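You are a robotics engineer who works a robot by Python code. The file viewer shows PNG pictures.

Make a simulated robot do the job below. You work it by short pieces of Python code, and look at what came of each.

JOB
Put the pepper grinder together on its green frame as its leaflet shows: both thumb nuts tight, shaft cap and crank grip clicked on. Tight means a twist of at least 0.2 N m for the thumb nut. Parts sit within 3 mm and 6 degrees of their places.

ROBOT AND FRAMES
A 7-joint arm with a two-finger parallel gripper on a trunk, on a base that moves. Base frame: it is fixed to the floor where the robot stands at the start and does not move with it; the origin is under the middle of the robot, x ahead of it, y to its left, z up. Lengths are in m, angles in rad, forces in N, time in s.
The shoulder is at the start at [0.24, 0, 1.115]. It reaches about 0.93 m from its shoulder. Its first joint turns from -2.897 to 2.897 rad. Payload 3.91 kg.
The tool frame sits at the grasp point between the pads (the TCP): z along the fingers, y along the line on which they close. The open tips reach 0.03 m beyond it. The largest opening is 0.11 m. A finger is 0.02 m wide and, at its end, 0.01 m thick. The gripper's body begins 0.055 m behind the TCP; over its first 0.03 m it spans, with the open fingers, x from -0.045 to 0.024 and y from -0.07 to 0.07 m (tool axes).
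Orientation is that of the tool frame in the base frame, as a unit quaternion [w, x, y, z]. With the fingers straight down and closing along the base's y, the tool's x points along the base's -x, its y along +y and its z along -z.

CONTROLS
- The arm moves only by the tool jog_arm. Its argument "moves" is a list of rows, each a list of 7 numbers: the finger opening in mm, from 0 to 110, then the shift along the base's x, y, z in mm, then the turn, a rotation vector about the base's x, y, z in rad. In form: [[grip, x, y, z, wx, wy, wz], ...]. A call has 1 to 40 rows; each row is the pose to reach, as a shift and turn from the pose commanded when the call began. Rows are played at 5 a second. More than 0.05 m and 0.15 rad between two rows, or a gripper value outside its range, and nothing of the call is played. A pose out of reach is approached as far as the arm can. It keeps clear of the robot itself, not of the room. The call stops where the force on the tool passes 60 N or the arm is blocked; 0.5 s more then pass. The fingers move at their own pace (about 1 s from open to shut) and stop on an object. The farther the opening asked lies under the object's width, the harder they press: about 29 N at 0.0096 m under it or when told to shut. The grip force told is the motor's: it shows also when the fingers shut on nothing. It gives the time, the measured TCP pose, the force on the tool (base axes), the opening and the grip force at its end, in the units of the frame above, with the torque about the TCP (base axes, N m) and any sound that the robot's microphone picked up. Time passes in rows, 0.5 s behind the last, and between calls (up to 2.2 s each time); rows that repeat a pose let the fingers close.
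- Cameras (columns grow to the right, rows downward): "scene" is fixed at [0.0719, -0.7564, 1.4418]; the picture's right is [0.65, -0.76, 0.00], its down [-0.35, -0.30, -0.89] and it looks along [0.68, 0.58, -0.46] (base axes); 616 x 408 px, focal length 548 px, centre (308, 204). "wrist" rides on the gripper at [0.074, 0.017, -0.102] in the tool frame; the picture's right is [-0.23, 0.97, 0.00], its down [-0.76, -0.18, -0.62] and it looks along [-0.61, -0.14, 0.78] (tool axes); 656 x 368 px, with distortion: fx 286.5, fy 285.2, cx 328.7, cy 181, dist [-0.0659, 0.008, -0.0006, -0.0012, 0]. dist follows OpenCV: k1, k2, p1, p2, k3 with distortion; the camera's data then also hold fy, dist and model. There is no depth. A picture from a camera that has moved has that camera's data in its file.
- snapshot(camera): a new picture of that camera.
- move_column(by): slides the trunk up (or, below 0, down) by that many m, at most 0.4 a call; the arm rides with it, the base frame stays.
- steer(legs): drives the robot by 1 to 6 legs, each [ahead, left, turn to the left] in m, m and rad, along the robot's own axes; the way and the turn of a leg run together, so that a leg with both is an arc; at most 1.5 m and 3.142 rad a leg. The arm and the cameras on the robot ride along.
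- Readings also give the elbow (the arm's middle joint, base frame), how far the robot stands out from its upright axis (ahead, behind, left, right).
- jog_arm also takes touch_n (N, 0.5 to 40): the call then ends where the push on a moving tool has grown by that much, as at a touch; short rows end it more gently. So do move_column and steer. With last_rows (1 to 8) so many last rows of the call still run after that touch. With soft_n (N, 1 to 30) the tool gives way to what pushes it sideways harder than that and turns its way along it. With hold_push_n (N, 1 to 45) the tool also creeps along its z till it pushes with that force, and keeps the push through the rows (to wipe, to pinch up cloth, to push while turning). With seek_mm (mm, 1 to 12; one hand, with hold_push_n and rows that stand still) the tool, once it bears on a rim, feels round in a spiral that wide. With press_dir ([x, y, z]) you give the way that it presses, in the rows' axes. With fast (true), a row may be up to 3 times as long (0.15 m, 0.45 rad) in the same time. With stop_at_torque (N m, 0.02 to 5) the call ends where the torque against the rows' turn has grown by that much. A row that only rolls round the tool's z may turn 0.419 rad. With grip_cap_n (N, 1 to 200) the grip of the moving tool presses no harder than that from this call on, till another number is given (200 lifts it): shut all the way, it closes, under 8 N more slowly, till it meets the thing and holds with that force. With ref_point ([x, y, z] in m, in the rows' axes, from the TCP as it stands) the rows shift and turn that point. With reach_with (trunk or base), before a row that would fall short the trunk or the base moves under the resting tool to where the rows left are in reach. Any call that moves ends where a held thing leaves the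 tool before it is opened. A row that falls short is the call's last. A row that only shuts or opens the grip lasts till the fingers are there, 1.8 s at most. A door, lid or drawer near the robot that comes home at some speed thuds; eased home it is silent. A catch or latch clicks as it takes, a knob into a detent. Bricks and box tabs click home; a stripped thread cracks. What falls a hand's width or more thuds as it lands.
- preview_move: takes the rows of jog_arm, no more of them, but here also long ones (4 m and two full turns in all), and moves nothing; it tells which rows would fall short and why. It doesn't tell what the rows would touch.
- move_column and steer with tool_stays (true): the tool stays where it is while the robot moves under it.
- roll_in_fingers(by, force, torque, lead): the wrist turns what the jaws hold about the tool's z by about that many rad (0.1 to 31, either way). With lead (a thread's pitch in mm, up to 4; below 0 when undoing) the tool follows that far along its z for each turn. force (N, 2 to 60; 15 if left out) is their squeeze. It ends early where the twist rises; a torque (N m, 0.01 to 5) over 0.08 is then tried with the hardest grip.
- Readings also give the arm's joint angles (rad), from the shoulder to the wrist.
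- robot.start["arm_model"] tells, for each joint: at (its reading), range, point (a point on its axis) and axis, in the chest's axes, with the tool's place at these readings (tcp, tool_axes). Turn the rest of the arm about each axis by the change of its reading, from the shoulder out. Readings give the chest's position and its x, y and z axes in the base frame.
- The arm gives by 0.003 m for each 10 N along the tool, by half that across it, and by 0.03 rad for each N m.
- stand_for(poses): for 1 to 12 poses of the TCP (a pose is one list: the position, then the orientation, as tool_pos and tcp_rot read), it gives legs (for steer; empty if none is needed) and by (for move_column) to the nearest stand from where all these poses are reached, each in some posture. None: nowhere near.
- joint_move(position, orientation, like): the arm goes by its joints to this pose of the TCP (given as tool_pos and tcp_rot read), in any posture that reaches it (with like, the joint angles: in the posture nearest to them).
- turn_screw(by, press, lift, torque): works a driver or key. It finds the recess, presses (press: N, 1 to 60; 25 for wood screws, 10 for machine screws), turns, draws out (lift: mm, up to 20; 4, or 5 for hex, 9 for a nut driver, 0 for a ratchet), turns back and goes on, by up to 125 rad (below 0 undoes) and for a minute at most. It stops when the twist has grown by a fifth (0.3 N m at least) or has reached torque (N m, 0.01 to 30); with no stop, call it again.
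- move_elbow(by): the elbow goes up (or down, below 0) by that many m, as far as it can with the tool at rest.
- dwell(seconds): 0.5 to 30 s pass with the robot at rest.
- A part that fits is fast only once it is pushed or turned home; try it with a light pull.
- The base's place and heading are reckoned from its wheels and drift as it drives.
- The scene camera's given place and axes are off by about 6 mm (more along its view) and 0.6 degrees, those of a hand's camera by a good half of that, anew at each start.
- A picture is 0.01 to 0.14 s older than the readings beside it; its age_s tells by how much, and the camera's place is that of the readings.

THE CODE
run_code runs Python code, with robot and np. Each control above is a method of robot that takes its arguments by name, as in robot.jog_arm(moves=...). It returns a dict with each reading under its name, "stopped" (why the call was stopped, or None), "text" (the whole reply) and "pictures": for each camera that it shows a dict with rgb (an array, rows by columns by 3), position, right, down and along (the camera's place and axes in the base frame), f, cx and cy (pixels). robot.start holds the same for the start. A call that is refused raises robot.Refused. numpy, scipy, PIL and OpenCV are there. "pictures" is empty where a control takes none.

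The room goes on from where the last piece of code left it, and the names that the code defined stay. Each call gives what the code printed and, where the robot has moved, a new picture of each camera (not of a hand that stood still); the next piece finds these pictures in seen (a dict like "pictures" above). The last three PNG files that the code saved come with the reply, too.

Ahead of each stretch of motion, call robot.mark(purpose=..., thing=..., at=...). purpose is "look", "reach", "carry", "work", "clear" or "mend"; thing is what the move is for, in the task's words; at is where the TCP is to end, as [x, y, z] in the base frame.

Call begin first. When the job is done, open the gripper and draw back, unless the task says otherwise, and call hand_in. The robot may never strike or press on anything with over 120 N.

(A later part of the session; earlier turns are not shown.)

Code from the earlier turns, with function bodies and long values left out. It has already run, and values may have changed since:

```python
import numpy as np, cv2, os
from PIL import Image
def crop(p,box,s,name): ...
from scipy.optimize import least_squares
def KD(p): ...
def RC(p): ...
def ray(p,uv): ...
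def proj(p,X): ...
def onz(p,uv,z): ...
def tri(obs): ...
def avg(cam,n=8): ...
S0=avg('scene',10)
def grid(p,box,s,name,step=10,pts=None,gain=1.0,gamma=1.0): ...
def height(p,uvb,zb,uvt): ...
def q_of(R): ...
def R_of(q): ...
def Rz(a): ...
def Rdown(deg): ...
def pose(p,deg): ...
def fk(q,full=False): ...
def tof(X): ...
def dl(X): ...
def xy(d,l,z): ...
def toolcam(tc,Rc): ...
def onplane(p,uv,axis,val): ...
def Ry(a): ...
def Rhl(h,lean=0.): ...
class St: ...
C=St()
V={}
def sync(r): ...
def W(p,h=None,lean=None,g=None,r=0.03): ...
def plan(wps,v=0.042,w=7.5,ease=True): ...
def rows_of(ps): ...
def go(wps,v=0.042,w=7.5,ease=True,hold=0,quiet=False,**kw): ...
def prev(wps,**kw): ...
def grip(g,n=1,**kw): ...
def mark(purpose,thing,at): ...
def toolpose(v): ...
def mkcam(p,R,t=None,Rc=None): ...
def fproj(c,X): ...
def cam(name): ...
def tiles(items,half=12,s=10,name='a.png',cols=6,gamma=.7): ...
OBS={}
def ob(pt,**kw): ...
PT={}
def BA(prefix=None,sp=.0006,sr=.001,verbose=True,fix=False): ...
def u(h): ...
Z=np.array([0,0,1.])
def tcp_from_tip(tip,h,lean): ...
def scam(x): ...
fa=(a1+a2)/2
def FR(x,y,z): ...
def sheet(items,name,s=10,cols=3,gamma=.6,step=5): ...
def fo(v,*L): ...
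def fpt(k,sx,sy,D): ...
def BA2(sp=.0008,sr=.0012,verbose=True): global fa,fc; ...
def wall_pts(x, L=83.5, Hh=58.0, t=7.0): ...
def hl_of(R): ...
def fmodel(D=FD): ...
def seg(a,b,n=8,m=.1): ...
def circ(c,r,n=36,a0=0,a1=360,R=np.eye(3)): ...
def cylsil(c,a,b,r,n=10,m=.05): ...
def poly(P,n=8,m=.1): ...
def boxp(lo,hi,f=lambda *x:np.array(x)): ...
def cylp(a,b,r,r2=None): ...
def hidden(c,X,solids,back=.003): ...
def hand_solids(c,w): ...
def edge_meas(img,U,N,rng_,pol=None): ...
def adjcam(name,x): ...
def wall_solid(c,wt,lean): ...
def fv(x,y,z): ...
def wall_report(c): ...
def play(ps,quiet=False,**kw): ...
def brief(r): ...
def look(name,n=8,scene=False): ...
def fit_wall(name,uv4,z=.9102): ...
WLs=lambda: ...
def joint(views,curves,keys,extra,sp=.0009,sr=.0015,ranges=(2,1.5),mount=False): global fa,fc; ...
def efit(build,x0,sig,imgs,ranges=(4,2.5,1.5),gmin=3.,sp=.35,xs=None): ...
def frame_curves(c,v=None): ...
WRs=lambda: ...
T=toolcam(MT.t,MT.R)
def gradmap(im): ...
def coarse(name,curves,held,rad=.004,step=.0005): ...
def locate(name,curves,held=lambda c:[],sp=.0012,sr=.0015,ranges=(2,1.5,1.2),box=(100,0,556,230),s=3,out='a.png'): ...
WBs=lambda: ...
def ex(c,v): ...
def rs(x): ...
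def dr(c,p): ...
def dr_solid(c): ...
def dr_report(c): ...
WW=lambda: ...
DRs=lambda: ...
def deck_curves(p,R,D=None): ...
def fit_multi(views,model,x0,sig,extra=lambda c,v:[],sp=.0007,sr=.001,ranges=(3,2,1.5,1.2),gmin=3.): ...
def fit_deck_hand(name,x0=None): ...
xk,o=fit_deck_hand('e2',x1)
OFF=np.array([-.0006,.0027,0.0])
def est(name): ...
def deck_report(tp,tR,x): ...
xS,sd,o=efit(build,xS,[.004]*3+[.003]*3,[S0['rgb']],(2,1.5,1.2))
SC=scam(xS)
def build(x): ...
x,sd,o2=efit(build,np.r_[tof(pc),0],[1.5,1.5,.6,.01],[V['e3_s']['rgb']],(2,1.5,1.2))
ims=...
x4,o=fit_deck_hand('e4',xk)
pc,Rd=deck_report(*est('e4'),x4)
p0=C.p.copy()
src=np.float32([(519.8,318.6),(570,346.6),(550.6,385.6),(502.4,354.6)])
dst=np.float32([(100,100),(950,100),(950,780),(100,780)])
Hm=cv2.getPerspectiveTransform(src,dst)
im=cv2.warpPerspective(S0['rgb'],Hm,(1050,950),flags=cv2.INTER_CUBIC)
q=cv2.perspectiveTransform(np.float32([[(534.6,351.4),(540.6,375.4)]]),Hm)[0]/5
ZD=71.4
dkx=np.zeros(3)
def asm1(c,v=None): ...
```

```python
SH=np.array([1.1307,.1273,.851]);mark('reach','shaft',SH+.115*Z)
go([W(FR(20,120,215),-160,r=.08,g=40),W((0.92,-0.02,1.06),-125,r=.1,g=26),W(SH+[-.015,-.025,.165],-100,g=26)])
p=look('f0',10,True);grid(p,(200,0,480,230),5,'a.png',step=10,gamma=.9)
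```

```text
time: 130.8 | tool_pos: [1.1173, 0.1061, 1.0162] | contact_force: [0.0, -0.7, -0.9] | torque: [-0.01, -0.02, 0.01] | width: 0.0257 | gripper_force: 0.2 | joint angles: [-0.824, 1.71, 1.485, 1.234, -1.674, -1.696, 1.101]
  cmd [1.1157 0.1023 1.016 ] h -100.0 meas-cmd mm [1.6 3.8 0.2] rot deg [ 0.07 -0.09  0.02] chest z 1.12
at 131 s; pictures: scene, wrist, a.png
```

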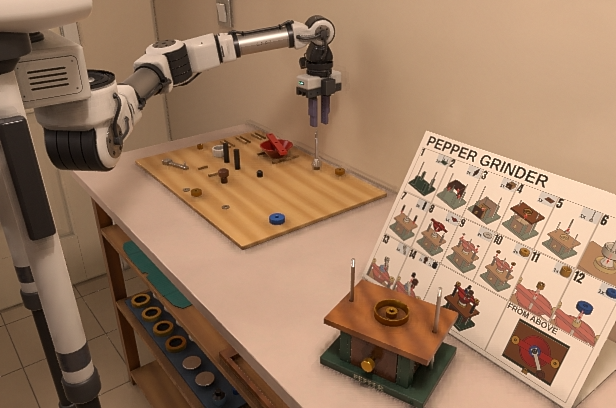

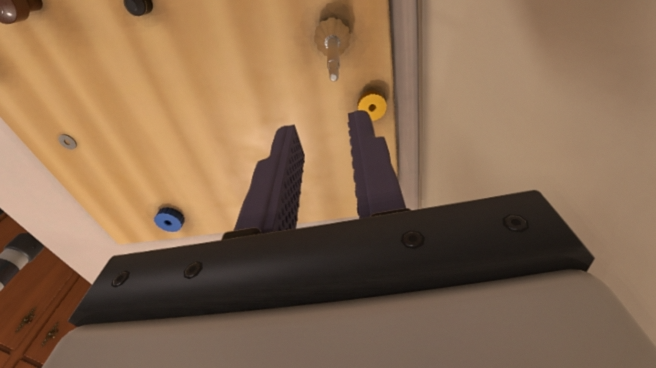

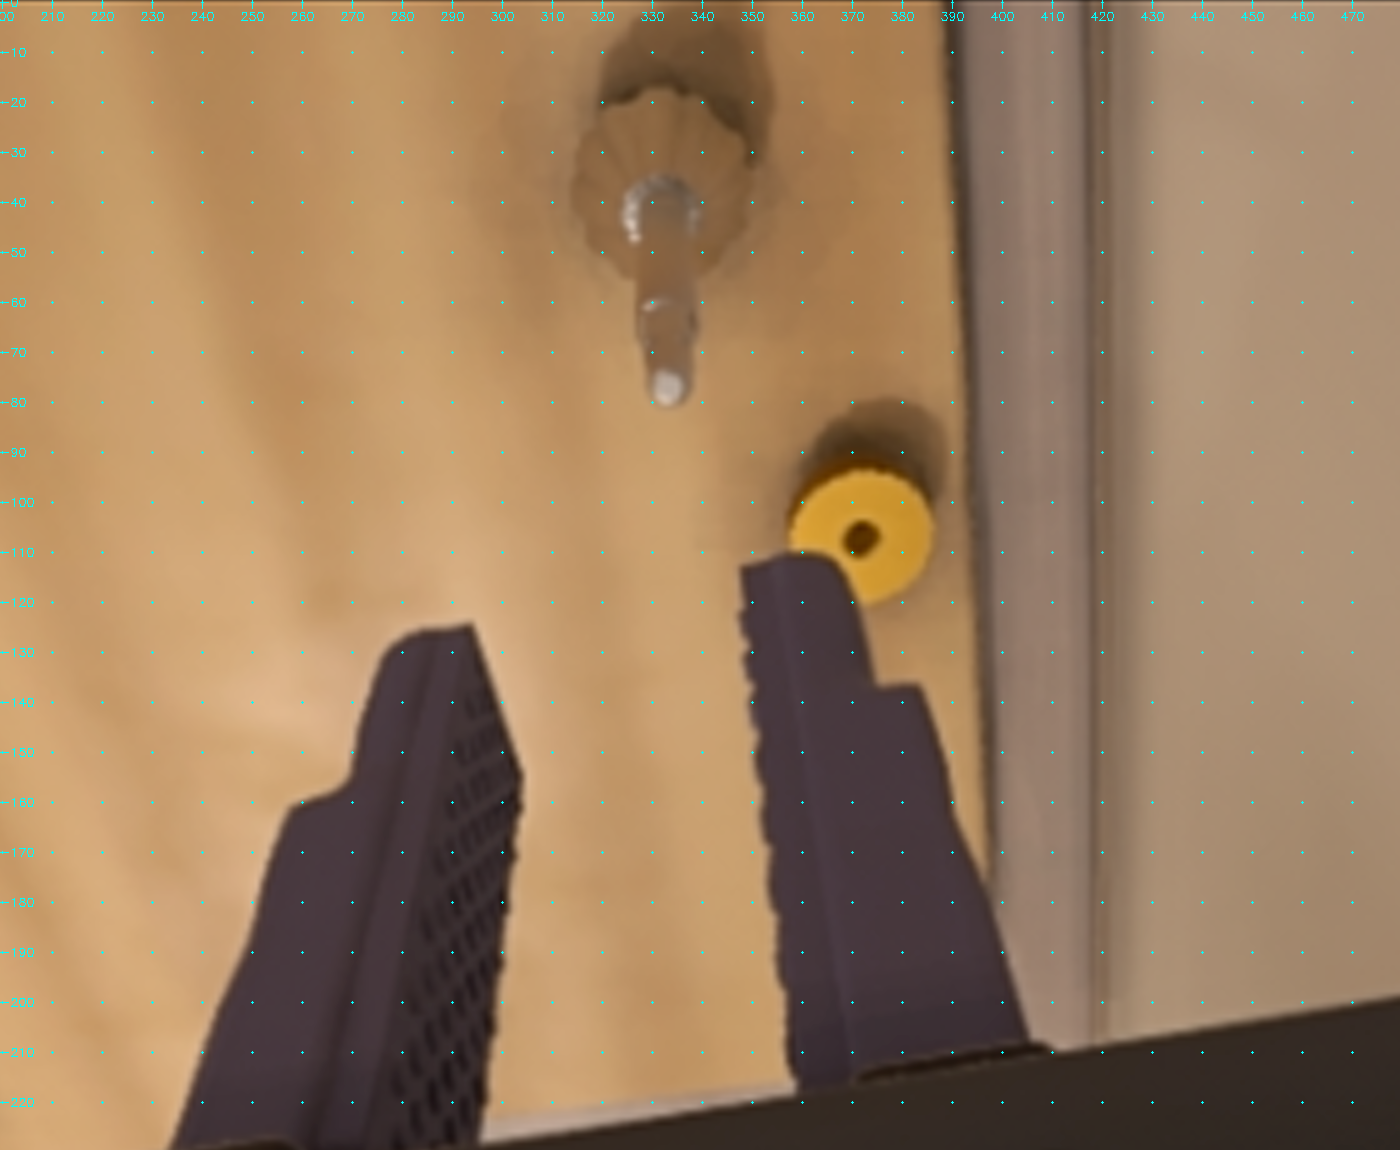

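```python
def avgf(cam_,n=30): return np.mean([robot.snapshot(camera=cam_)['pictures'][cam_]['rgb'].astype(np.float32) for i in range(n)],0)
def stretch(a,box,lo=1,hi=99):
    x0,y0,x1,y1=box;r=a[y0:y1,x0:x1].reshape(-1,3);l=np.percentile(r,lo,0);h=np.percentile(r,hi,0)
    return np.clip((a-l)/(h-l)*255,0,255).astype(np.uint8)
f0=avgf('wrist',40);V['f0']['rgb']=np.clip(f0+.5,0,255).astype(np.uint8)
ims=[grid(stretch(f0,(315,30,350,85),1,96),(312,15,354,88),16,None,step=5),grid(stretch(V['f0_s']['rgb'].astype(float),(305,125,328,172)),(300,100,342,173),16,None,step=5)]
Image.fromarray(np.hstack(ims)).save('a.png')
grid(V['d3'],(215,185,275,250),14,'b.png',step=5)
```

```text
at 131 s; pictures: a.png, b.png
```

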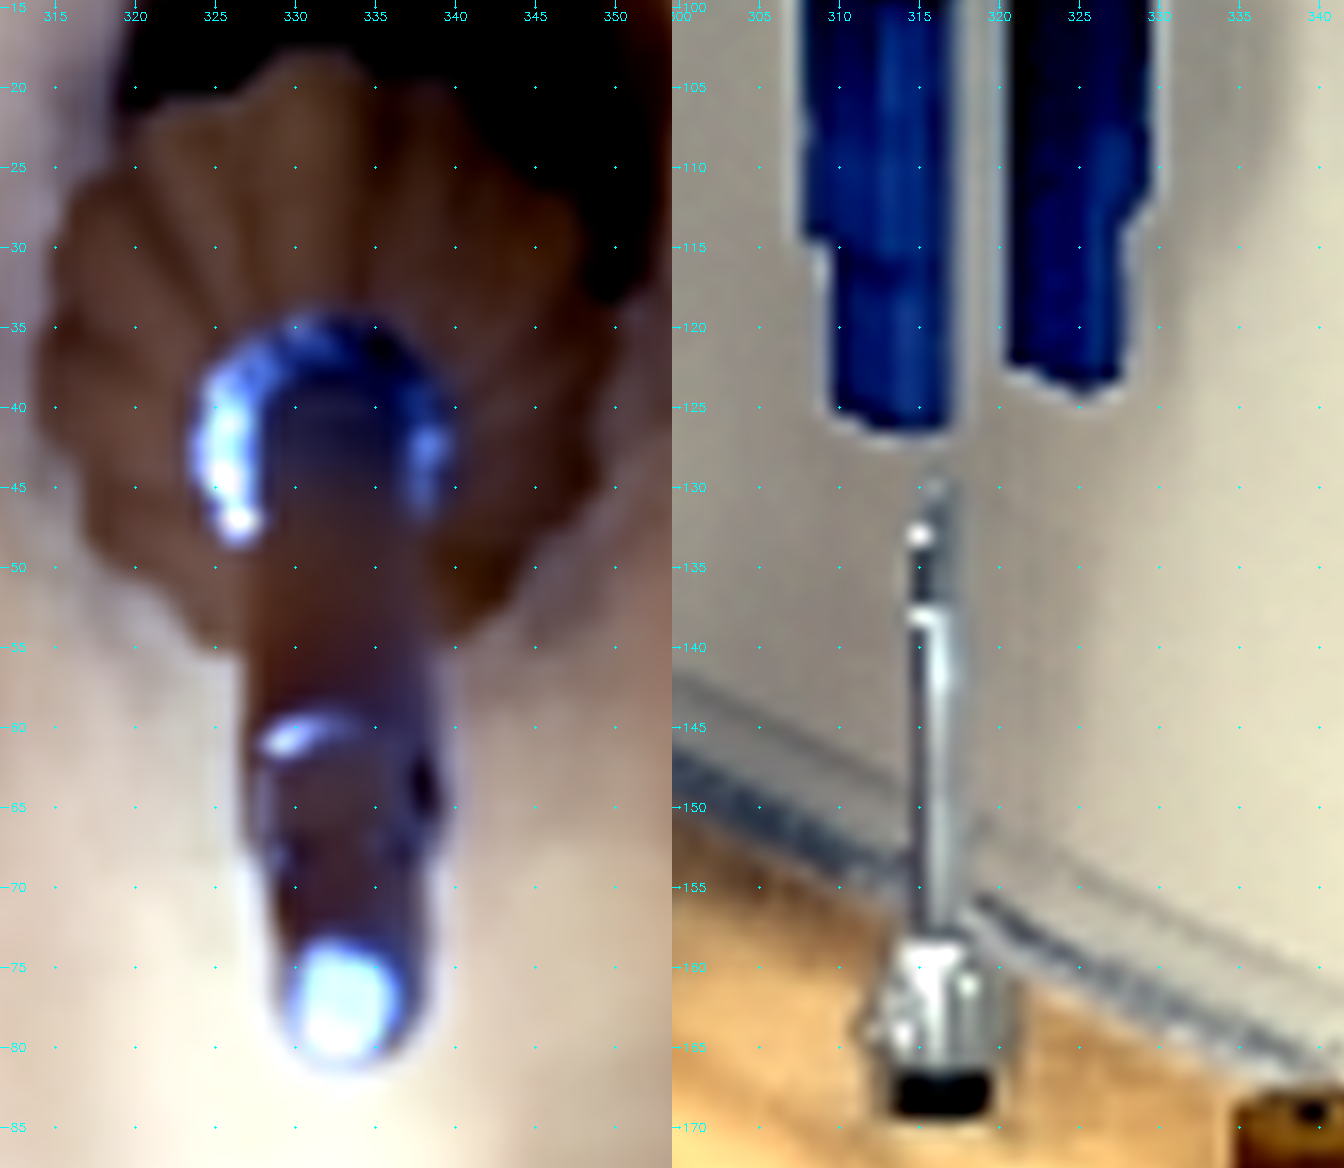

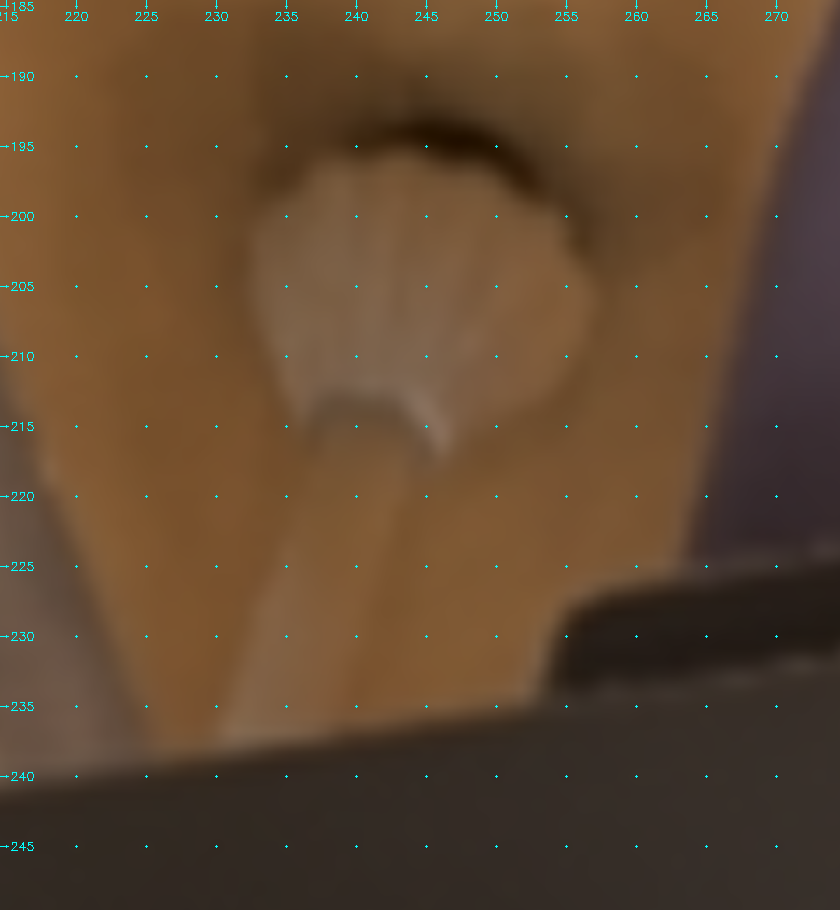

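```python
ob('B.nut2',f0=(371.8,107.2));ob('B.wa2',f0=(67,141));OBS['B.wa2'].pop('f0')
ob('B.cone',f0=(331.6,42.2),c0=(456.2,11.3),d3=(241.2,216.3))
_=BA('B.',sp=.0008,fix=True,verbose=False);print(PT['B.cone'],PT['B.nut2'],V['f0']['adj'])
c=cam('f0');ax=PT['B.cone']
def zon(c,uv,xy_):
    r=least_squares(lambda z:fproj(c,[xy_[0],xy_[1],z[0]])[0]-np.array(uv),[.9]);return r.x[0],r.fun.round(1)
n_=c['position']-ax;n_[2]=0;n_/=np.linalg.norm(n_)
print('top',zon(c,(333.2,77.3),ax),'shoulder',zon(c,(332.6,59.3),ax+.004*n_))
print('scene',[zon(SC,uv,ax) for uv in[(316,129.7),(316,133),(316,138),(316,158.7),(316,164),(316,168)]])
go(W((ax[0],ax[1]-.003,.9605+.03+.012),-103,g=22));p=look('f1',20,True)
grid(stretch(p['rgb'].astype(float),(305,45,345,140),1,97),(290,35,360,140),12,'a.png',step=5)
```

```text
mount [ 0.0717  0.0186 -0.1015] rot deg [0. 0. 0.] sd [3. 3. 3.] [0.4011 0.4011 0.4011] fg [-0.3481  0.7284  0.1596] rms 0.14236110419064174 frms 0.3587580663119221
big []
[1.1297 0.1268 0.8835] [1.1413 0.0553 0.8649] [-0.0002  0.0001  0.0001 -0.      0.      0.0001]
top (np.float64(0.9648403013461365), array([-0.6,  0. ])) shoulder (np.float64(0.9452083849139633), array([-0.5,  0. ]))
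scene [(np.float64(0.9616549260442294), array([ 0., -0.])), (np.float64(0.9524463810185839), array([ 0., -0.])), (np.float64(0.9383922066544325), array([ 0.1, -0. ])), (np.float64(0.8788686117059237), array([ 0.1, -0. ])), (np.float64(0.8632716738492813), array([ 0.1, -0. ])), (np.float64(0.8514015259284846), array([ 0.1, -0. ]))]
time: 131.8 | tool_pos: [1.1284, 0.1262, 1.0041] | contact_force: [-0.5, -0.1, -0.1] | torque: [0.0, -0.02, 0.01] | width: 0.022 | gripper_force: 0.1 | joint angles: [-0.827, 1.686, 1.492, 1.178, -1.648, -1.688, 1.215]
  cmd [1.1297 0.1238 1.0025] h -103.0 meas-cmd mm [-1.3  2.4  1.6] rot deg [-0.09 -0.07  0.09] chest z 1.12
at 132 s; pictures: scene, wrist, a.png
```

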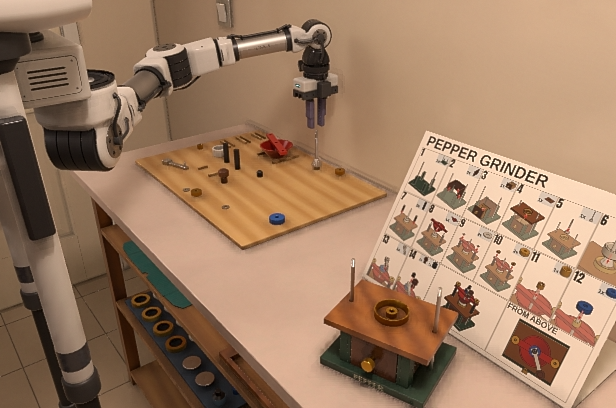

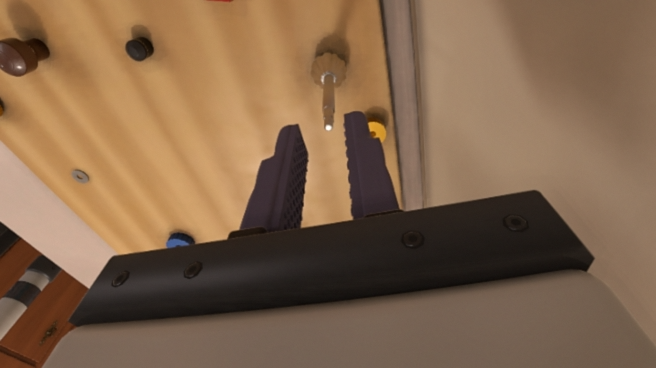

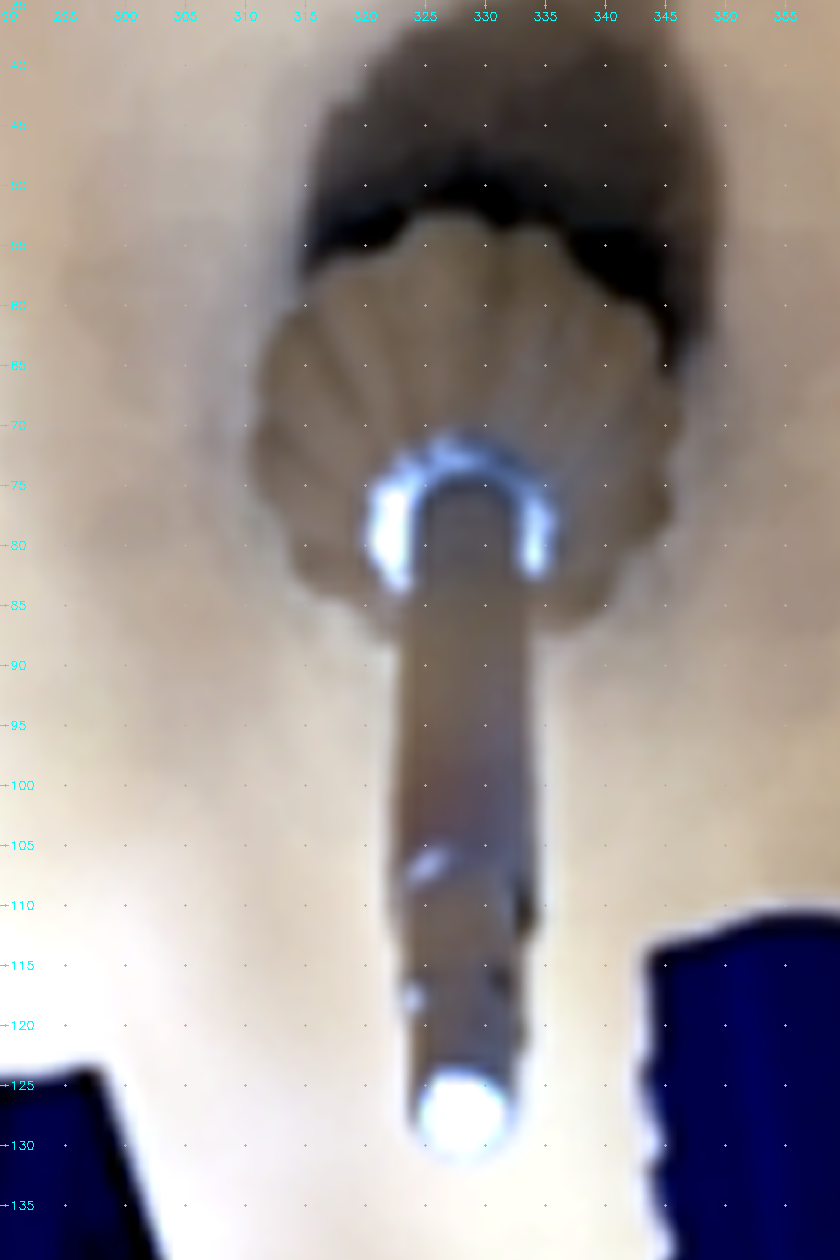

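```python
so=[('f0',0,(333.2,77.3)),('f1',0,(328.3,127.5)),('f0',1,(332.8,64.7)),('f1',1,(328.2,110.4)),('f0',2,(331.6,42.2)),('f1',2,(328.1,78.6)),('c0',2,(456.2,11.3)),('d3',2,(241.2,216.3))]
vs=['f0','f1','c0','d3'];a0={v:V[v].get('adj',np.zeros(6)).copy() for v in vs}
def rs(x):
    cs={v:adjcam(v,a0[v]+np.r_[x[5+3*i:8+3*i],0,0,0]) for i,v in enumerate(vs)}
    e=[(fproj(cs[v],[x[0],x[1],x[2+k]])[0]-uv)/(.3 if k==0 else .5) for v,k,uv in so]
    e+=[(fproj(SC,[x[0],x[1],x[2+k]])[0]-uv)/1. for k,uv in((0,(316,129.7)),(1,(316,137.6)),(2,(316,158.7)))]
    return np.r_[np.ravel(e),x[5:]/.0007]
r=least_squares(rs,np.r_[ax[:2],.962,.94,.88,np.zeros(12)],x_scale=1e-3);print(r.x[:5],r.fun.round(1),np.sqrt(np.diag(np.linalg.inv(r.jac.T@r.jac)))[:5]*1e3)
V['f1']['adj']=np.r_[r.x[8:11],0,0,0];c=cam('f1');sx=r.x[:5].copy()
print('in tool',[(c['tR'].T@(np.array([sx[0],sx[1],z])-c['tp'])*1e3).round(2) for z in sx[2:]],hl_of(c['tR']))
```

```text
[1.1304 0.1264 0.9633 0.9408 0.8825] [-0.  -0.4 -0.4  0.2 -0.1  0.3 -0.1 -0.3  0.6  0.5  0.1 -0.3  0.3  0.1 -0.3 -0.7  0.3 -0.6  0.3 -0.5  0.4 -1.3  0.7  0.1 -0.2 -1.6  1.1 -0.   0.3
 -0.4  0.2  0.2 -0.7 -0.5] [0.4083 0.4234 0.7811 0.9792 0.9188]
in tool [array([-1.44,  1.42, 40.31]), array([-1.4 ,  1.38, 62.8 ]), array([ -1.29,   1.27, 121.12])] (np.float64(-102.98800261992213), np.float64(-0.1066701205400205), np.float64(0.11315476245108307))
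at 132 s; pictures: none, as the robot has not moved
```

```python
G=np.array([sx[0],sx[1],sx[3]+.0017+.0302]);d=G-c['tp'];print(d);Gc=C.p+d
mark('reach','shaft',Gc)
go([W(Gc+.02*Z,r=.005,g=18),W(Gc)],v=.012,quiet=True)
p=look('f2',12)
grip(0,2)
p=look('f3',12)
mark('carry','shaft',FR(0,0,190))
go([W(Gc+.025*Z,r=.01),W(Gc+.09*Z+[-.05,-.02,0])],v=.025)
p=look('f4',12,True)
Image.fromarray(np.hstack([grid(V[k],(295,55,365,210),7,None,step=10,gamma=.8) for k in('f2','f3','f4')])).save('a.png')
grid(V['f4_s'],(280,70,350,180),10,'b.png',step=10,gamma=1.)
```

```text
[ 0.0011 -0.0018 -0.0309]
time: 134.1 | tool_pos: [1.1294, 0.1253, 0.9732] | contact_force: [-0.3, -0.2, 2.0] | mean force: [-0.34, 0.07, 1.61] | torque: [0.02, 0.0, -0.02] | width: 0.005 | gripper_force: 28.9 | joint angles: [-0.829, 1.662, 1.532, 1.19, -1.641, -1.641, 1.21]
  cmd [1.1309 0.122  0.9716] h -103.0 meas-cmd mm [-1.5  3.3  1.6] rot deg [-0.09 -0.07  0.09] chest z 1.1163
time: 135.9 | tool_pos: [1.0806, 0.1048, 1.0622] | contact_force: [0.5, -0.5, -1.0] | torque: [-0.04, 0.01, 0.0] | width: 0.005 | gripper_force: 28.8 | joint angles: [-0.899, 1.763, 1.414, 1.374, -1.731, -1.761, 1.07]
  cmd [1.0809 0.102  1.0616] h -103.0 meas-cmd mm [-0.3  2.8  0.6] rot deg [-0.09 -0.07  0.09] chest z 1.1196
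at 136 s; pictures: scene, wrist, a.png, b.png
```

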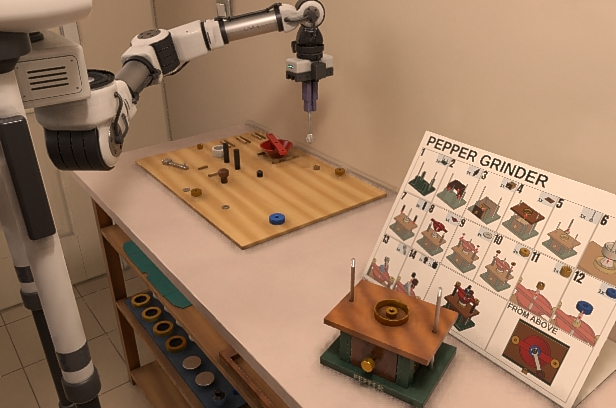

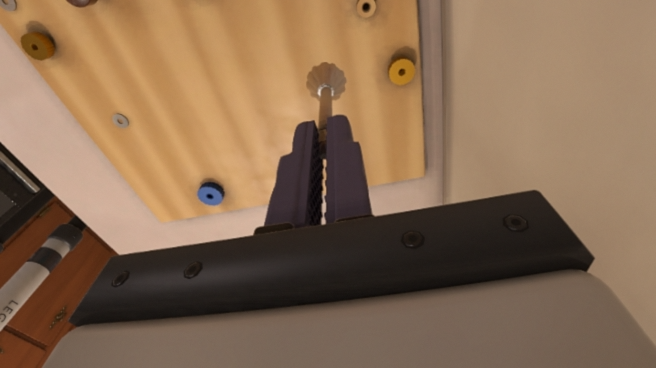

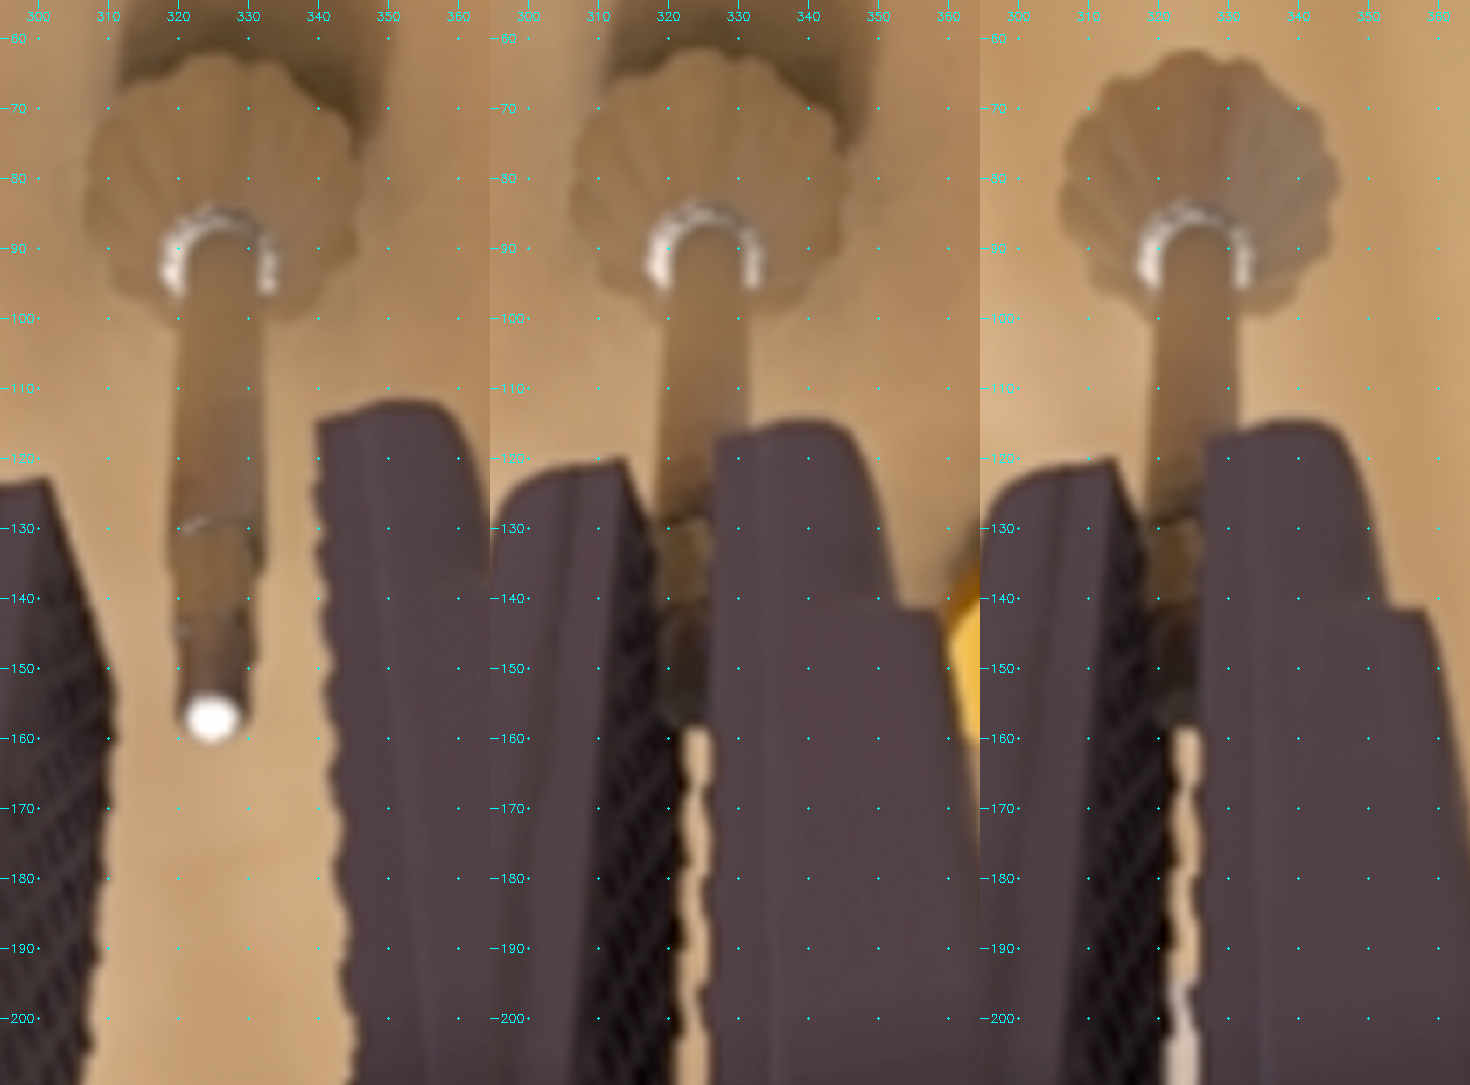

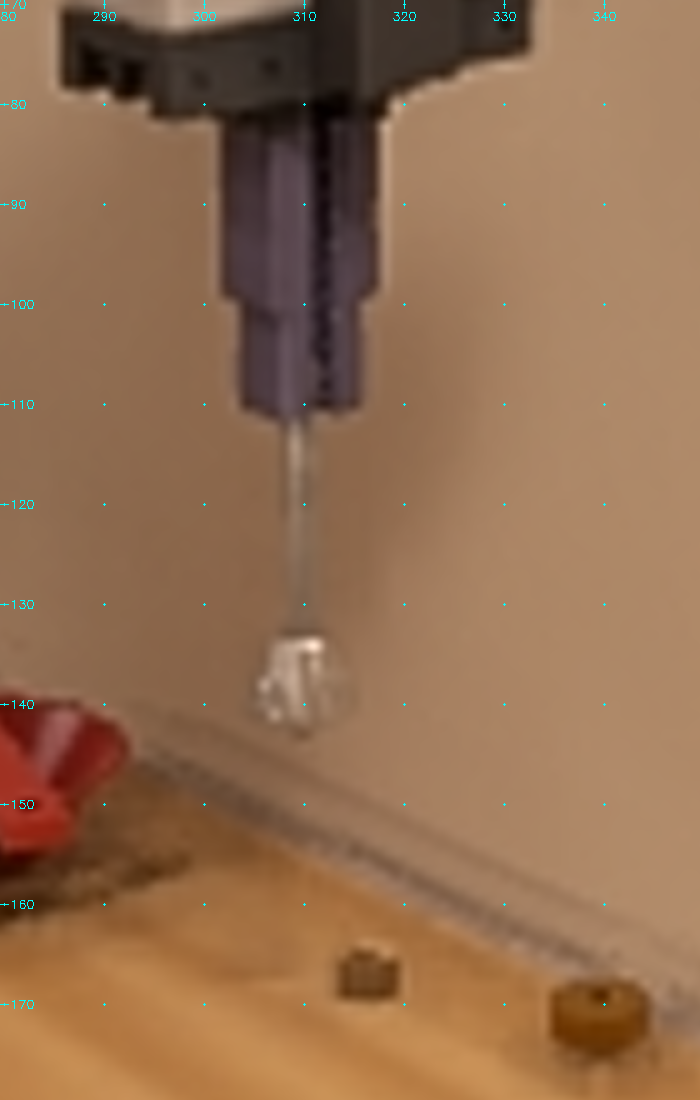

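```python
L_=sx[2]-sx[4];up=toolpose(V['f2'])[1].T@Z;print(up)
r=least_squares(lambda x:(fproj(T,np.array([x*1e-3,x*1e-3-up*L_]))-[(324.7,157.2),(325.7,92.2)]).ravel(),[0,0,9.5]);print('top in tool before grip',r.x,r.fun)
zc=r.x[2]*1e-3+L_
def centroid_shift(a,b,box):
    x0,y0,x1,y1=box;A=cv2.cvtColor(a[y0:y1,x0:x1],cv2.COLOR_RGB2GRAY).astype(np.float32);B=cv2.cvtColor(b[y0:y1,x0:x1],cv2.COLOR_RGB2GRAY).astype(np.float32)
    M=np.eye(2,3,dtype=np.float32);cc,M=cv2.findTransformECC(A,B,M,cv2.MOTION_TRANSLATION,(3,100,1e-6),None,1);return M[:,2],cc
sh,cc=centroid_shift(V['f2']['rgb'],V['f4']['rgb'],(314,80,338,99));print(sh,cc)
cone_t=onplane(T,np.array((325.7,92.2))+sh,2,zc);print('cone top in tool',cone_t*1e3, 'before',onplane(T,(325.7,92.2),2,zc)*1e3)
stub_t=cone_t+np.array([0,0,sx[4]-.851]);stub_t[:2]+=(cone_t[:2]-[r.x[0]*1e-3,0])*.4;print('stub',stub_t*1e3)
hs=np.degrees(fa)-140
need=FR(0,0,ZD+9.2+8)-Rhl(hs,0)@stub_t;print(tof(need))
go([W((0.88,-0.05,1.13),-115,r=.1),W(FR(10,60,285),hs,r=.04),W(need-OFF+.045*Z,hs,r=.02),W(need-OFF)])
p=look('f5',12,True)
def tsol(c,P_): return c['tp']+P_@c['tR'].T
shaft_sol=lambda c:[tsol(c,cylp([0,0,.11],[0,0,.089],.0165,.009)),tsol(c,cylp([0,0,0],[0,0,.123],.0055))]
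c=locate('f5',asm1,shaft_sol,box=(150,0,500,230),s=4)
print('stub in frame',tof(tsol(c,stub_t)),centroid_shift(V['f4']['rgb'],V['f5']['rgb'],(314,80,338,99)))
grid(V['f5_s'],(360,240,430,330),10,'b.png',step=10,gamma=.8)
```

```text
[ 0.0008  0.0017 -1.    ]
top in tool before grip [0.027  0.1379 9.1195] [-0.0945 -0.0018  0.1404  0.0027]
[-0.5635 -0.7501] 0.9678409615335207
cone top in tool [ 0.5923 -0.347  89.9305] before [-0.0155 -0.0927 89.9305]
stub [  0.8185  -0.4858 121.4127]
[ -0.3147  -0.8983 210.0127]
time: 140.4 | tool_pos: [0.6447, -0.4243, 1.0623] | contact_force: [-0.5, 0.4, -0.8] | torque: [-0.01, 0.0, -0.02] | width: 0.005 | gripper_force: 29.0 | joint angles: [0.325, 1.873, 1.518, 1.459, -1.864, -1.656, 0.286]
  cmd [ 0.6447 -0.4267  1.0617] h -132.88 meas-cmd mm [-0.   2.4  0.6] rot deg [-0.01 -0.26  0.27] chest z 1.1179
efit n [203] med [0.19]
f5 adj mm [ 0.88 -0.84 -1.09] deg [ 0.01 -0.03 -0.05] sd [0.12 0.14 0.12] tcp in frame [  0.34  -2.02 208.95] hl [-132.71    0.01   -0.01] act-cmd [ 0.2  1.7 -1.1]
stub in frame [ 0.653  -1.0962 87.5355] (array([ 0.204 , -0.4116], dtype=float32), 0.7143509213973246)
at 140 s; pictures: scene, wrist, a.png, b.png
```

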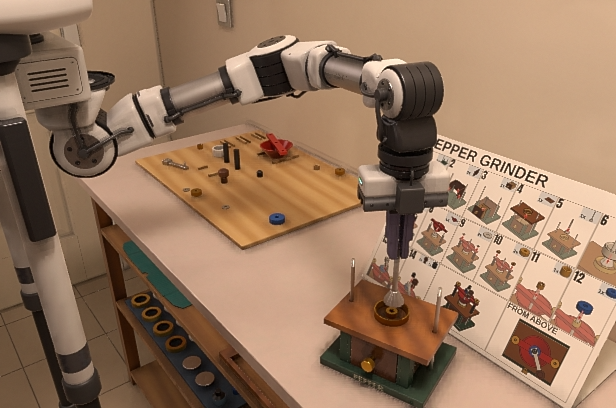

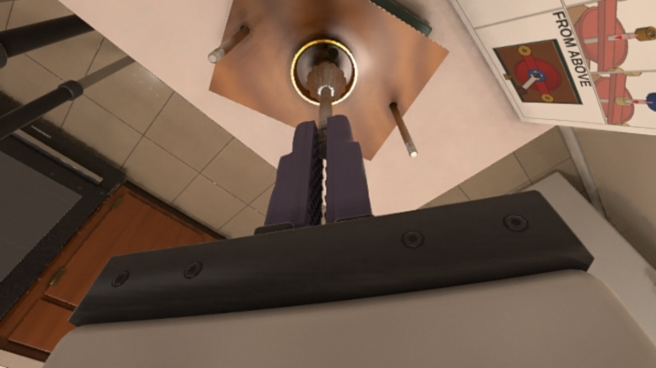

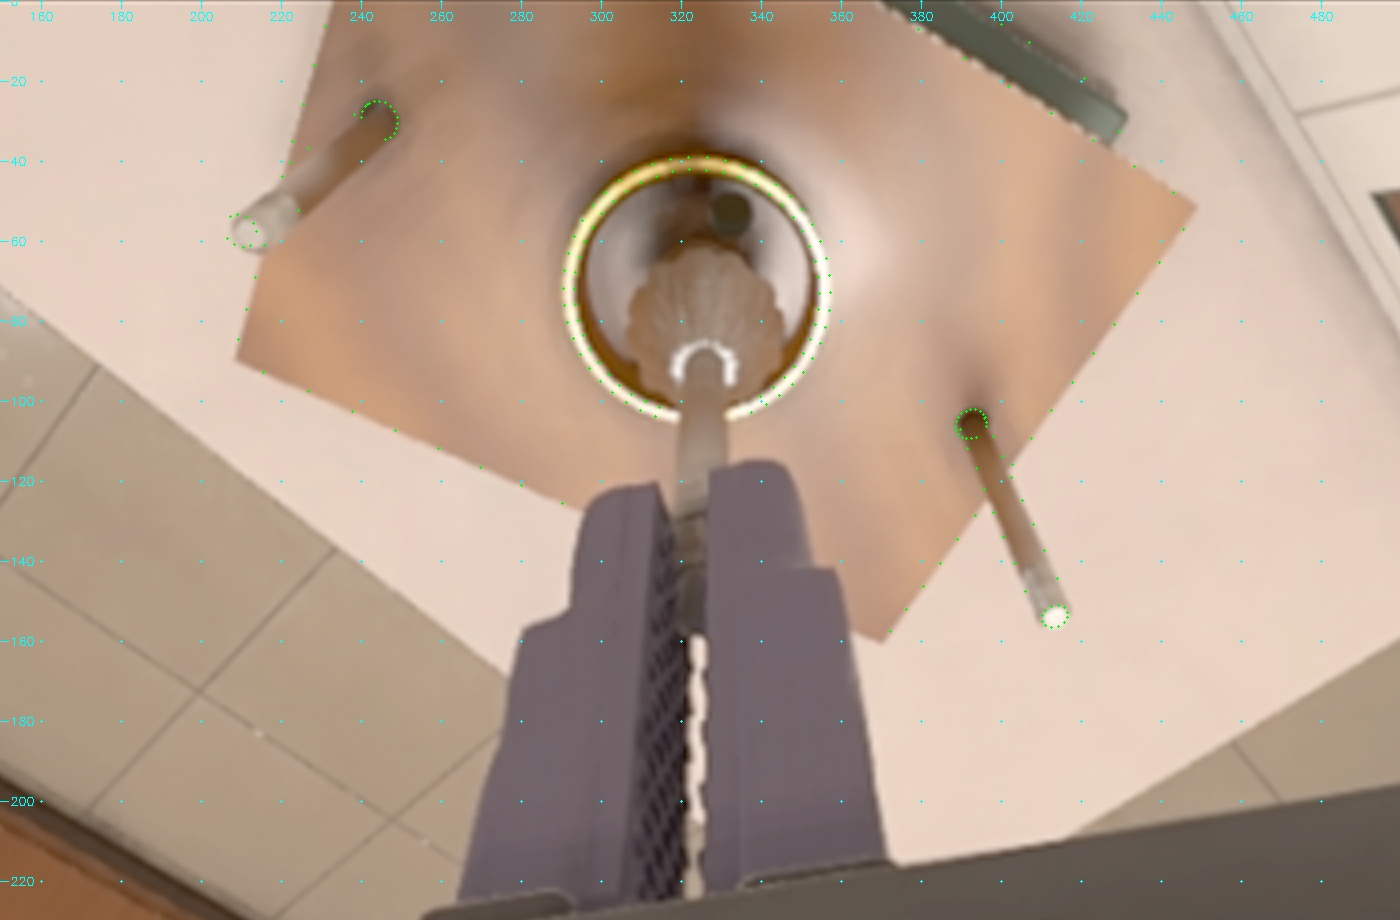

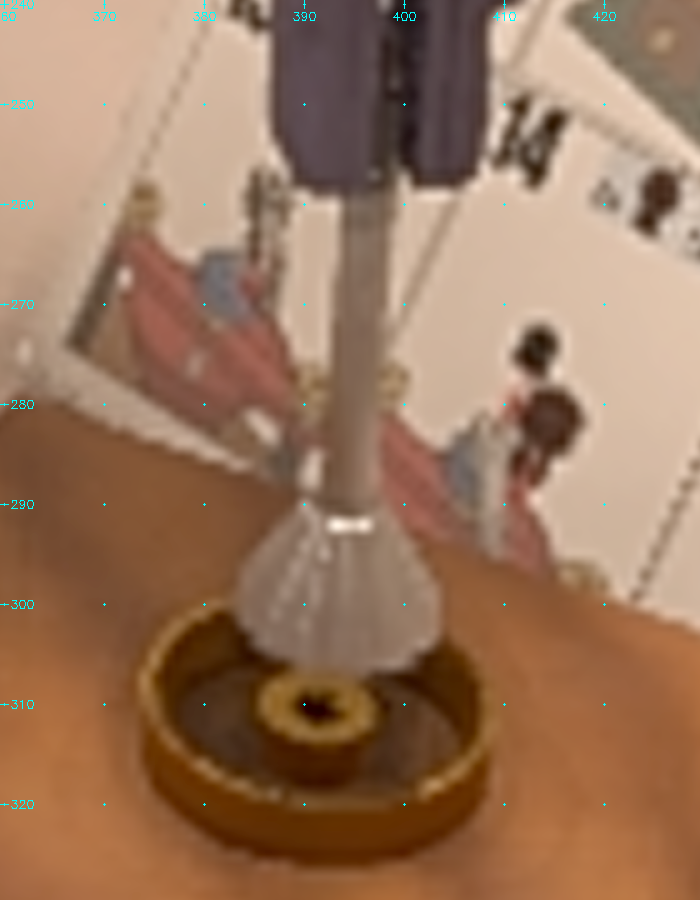

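```python
p0=C.p.copy();mark('carry','shaft',p0+fv(-.85,.95,-16))
r=go([W(p0+fv(-.85,.95,-2),r=0),W(p0+fv(-.85,.95,-21))],v=.003,ease=False,touch_n=3)
p=look('f6',12,True)
c=locate('f6',asm1,shaft_sol,box=(150,0,500,230),s=3)
print('stub in frame',tof(tsol(c,stub_t)),centroid_shift(V['f5']['rgb'],V['f6']['rgb'],(314,80,338,99)))
grid(V['f6_s'],(360,240,430,330),8,'b.png',step=10,gamma=.8)
```

```text
time: 142.7 | tool_pos: [0.6431, -0.4232, 1.0457] | contact_force: [-0.5, -0.3, 0.7] | torque: [-0.01, -0.02, -0.01] | width: 0.005 | gripper_force: 28.9 | joint angles: [0.319, 1.847, 1.529, 1.485, -1.84, -1.635, 0.271] | stopped in row 8: the force on the tool changed by as much as was asked; the commanded pose now lies on the row's line, as far along as the tool got
  cmd [ 0.6438 -0.4259  1.0451] h -132.88 meas-cmd mm [-0.7  2.7  0.6] rot deg [-0.01 -0.26  0.27] chest z 1.1179
efit n [205] med [0.17]
f6 adj mm [ 0.81 -0.83 -1.26] deg [-0.03 -0.03 -0.19] sd [0.1  0.12 0.11] tcp in frame [ -0.84  -0.4  191.07] hl [-132.74    0.06    0.03] act-cmd [-0.2  2.3 -2.3]
stub in frame [-0.405   0.5326 69.6614] (array([-0.0511, -0.1821], dtype=float32), 0.9789321712083955)
at 143 s; pictures: scene, wrist, a.png, b.png
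```

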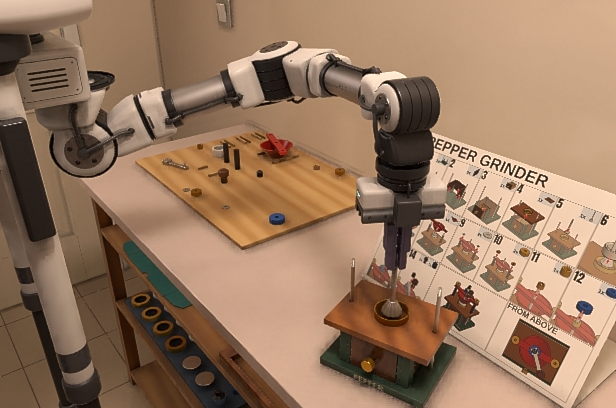

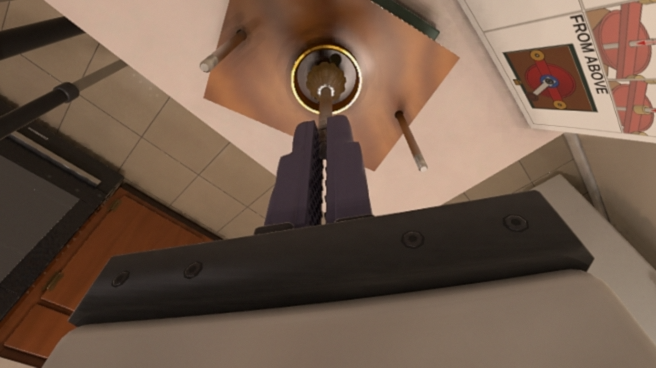

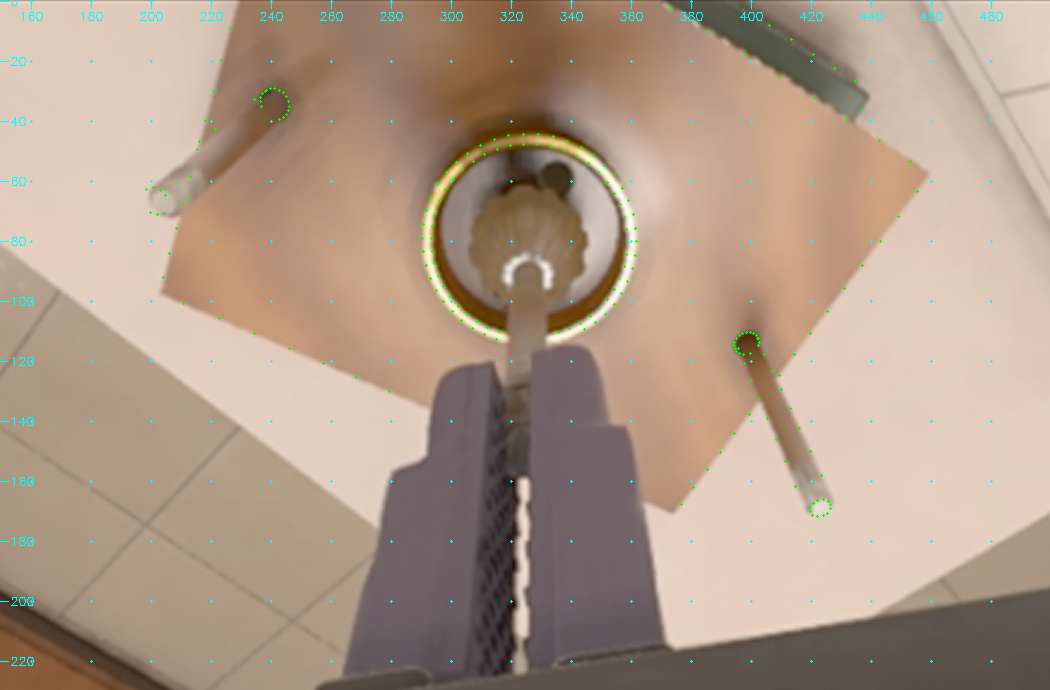

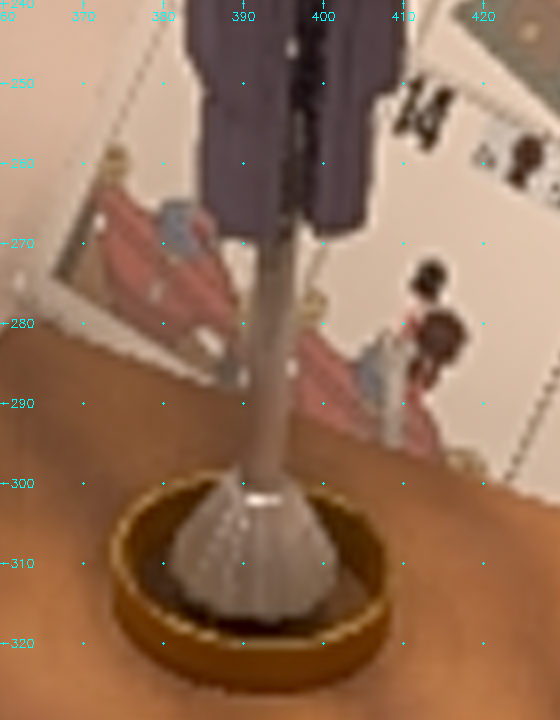

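```python
p0=C.p.copy();mark('clear','shaft',p0+.05*Z)
grip(16,1,quiet=True)
go(W(p0+.05*Z,g=24),v=.03,quiet=True)
p=look('f7',12,True)
RG=np.array([1.027,.411,.875]);mark('reach','burr ring',tcp_from_tip(RG-.009*Z,-103,22))
Gh=tcp_from_tip(RG+.03*Z,-103,22)
go([W(FR(10,120,245),-128,r=.08,g=40),W((0.88,0.10,1.06),-112,12,r=.1,g=60),W(Gh+[-.01,-.03,.06],-103,22,r=.04,g=62),W(Gh+[0,-.003,0],-103,22)])
p=look('g0',10,True);grid(p,(130,0,530,230),3.8,'a.png',step=10,gamma=.9)
sheet([('f7',(260,10,400,150))],'b.png',cols=1,s=6,step=10,gamma=.8)
```

```text
time: 150.5 | tool_pos: [1.0236, 0.4008, 0.9332] | contact_force: [0.5, -0.3, -0.7] | torque: [-0.02, -0.01, -0.02] | width: 0.0619 | gripper_force: 0.0 | joint angles: [-1.415, 1.682, 1.66, 1.618, -1.302, -1.552, 1.361]
  cmd [1.0245 0.397  0.9328] h -103.0 meas-cmd mm [-0.9  3.8  0.4] rot deg [-0.17 -0.07 -0.17] chest z 1.1156
at 150 s; pictures: scene, wrist, a.png, b.png
```

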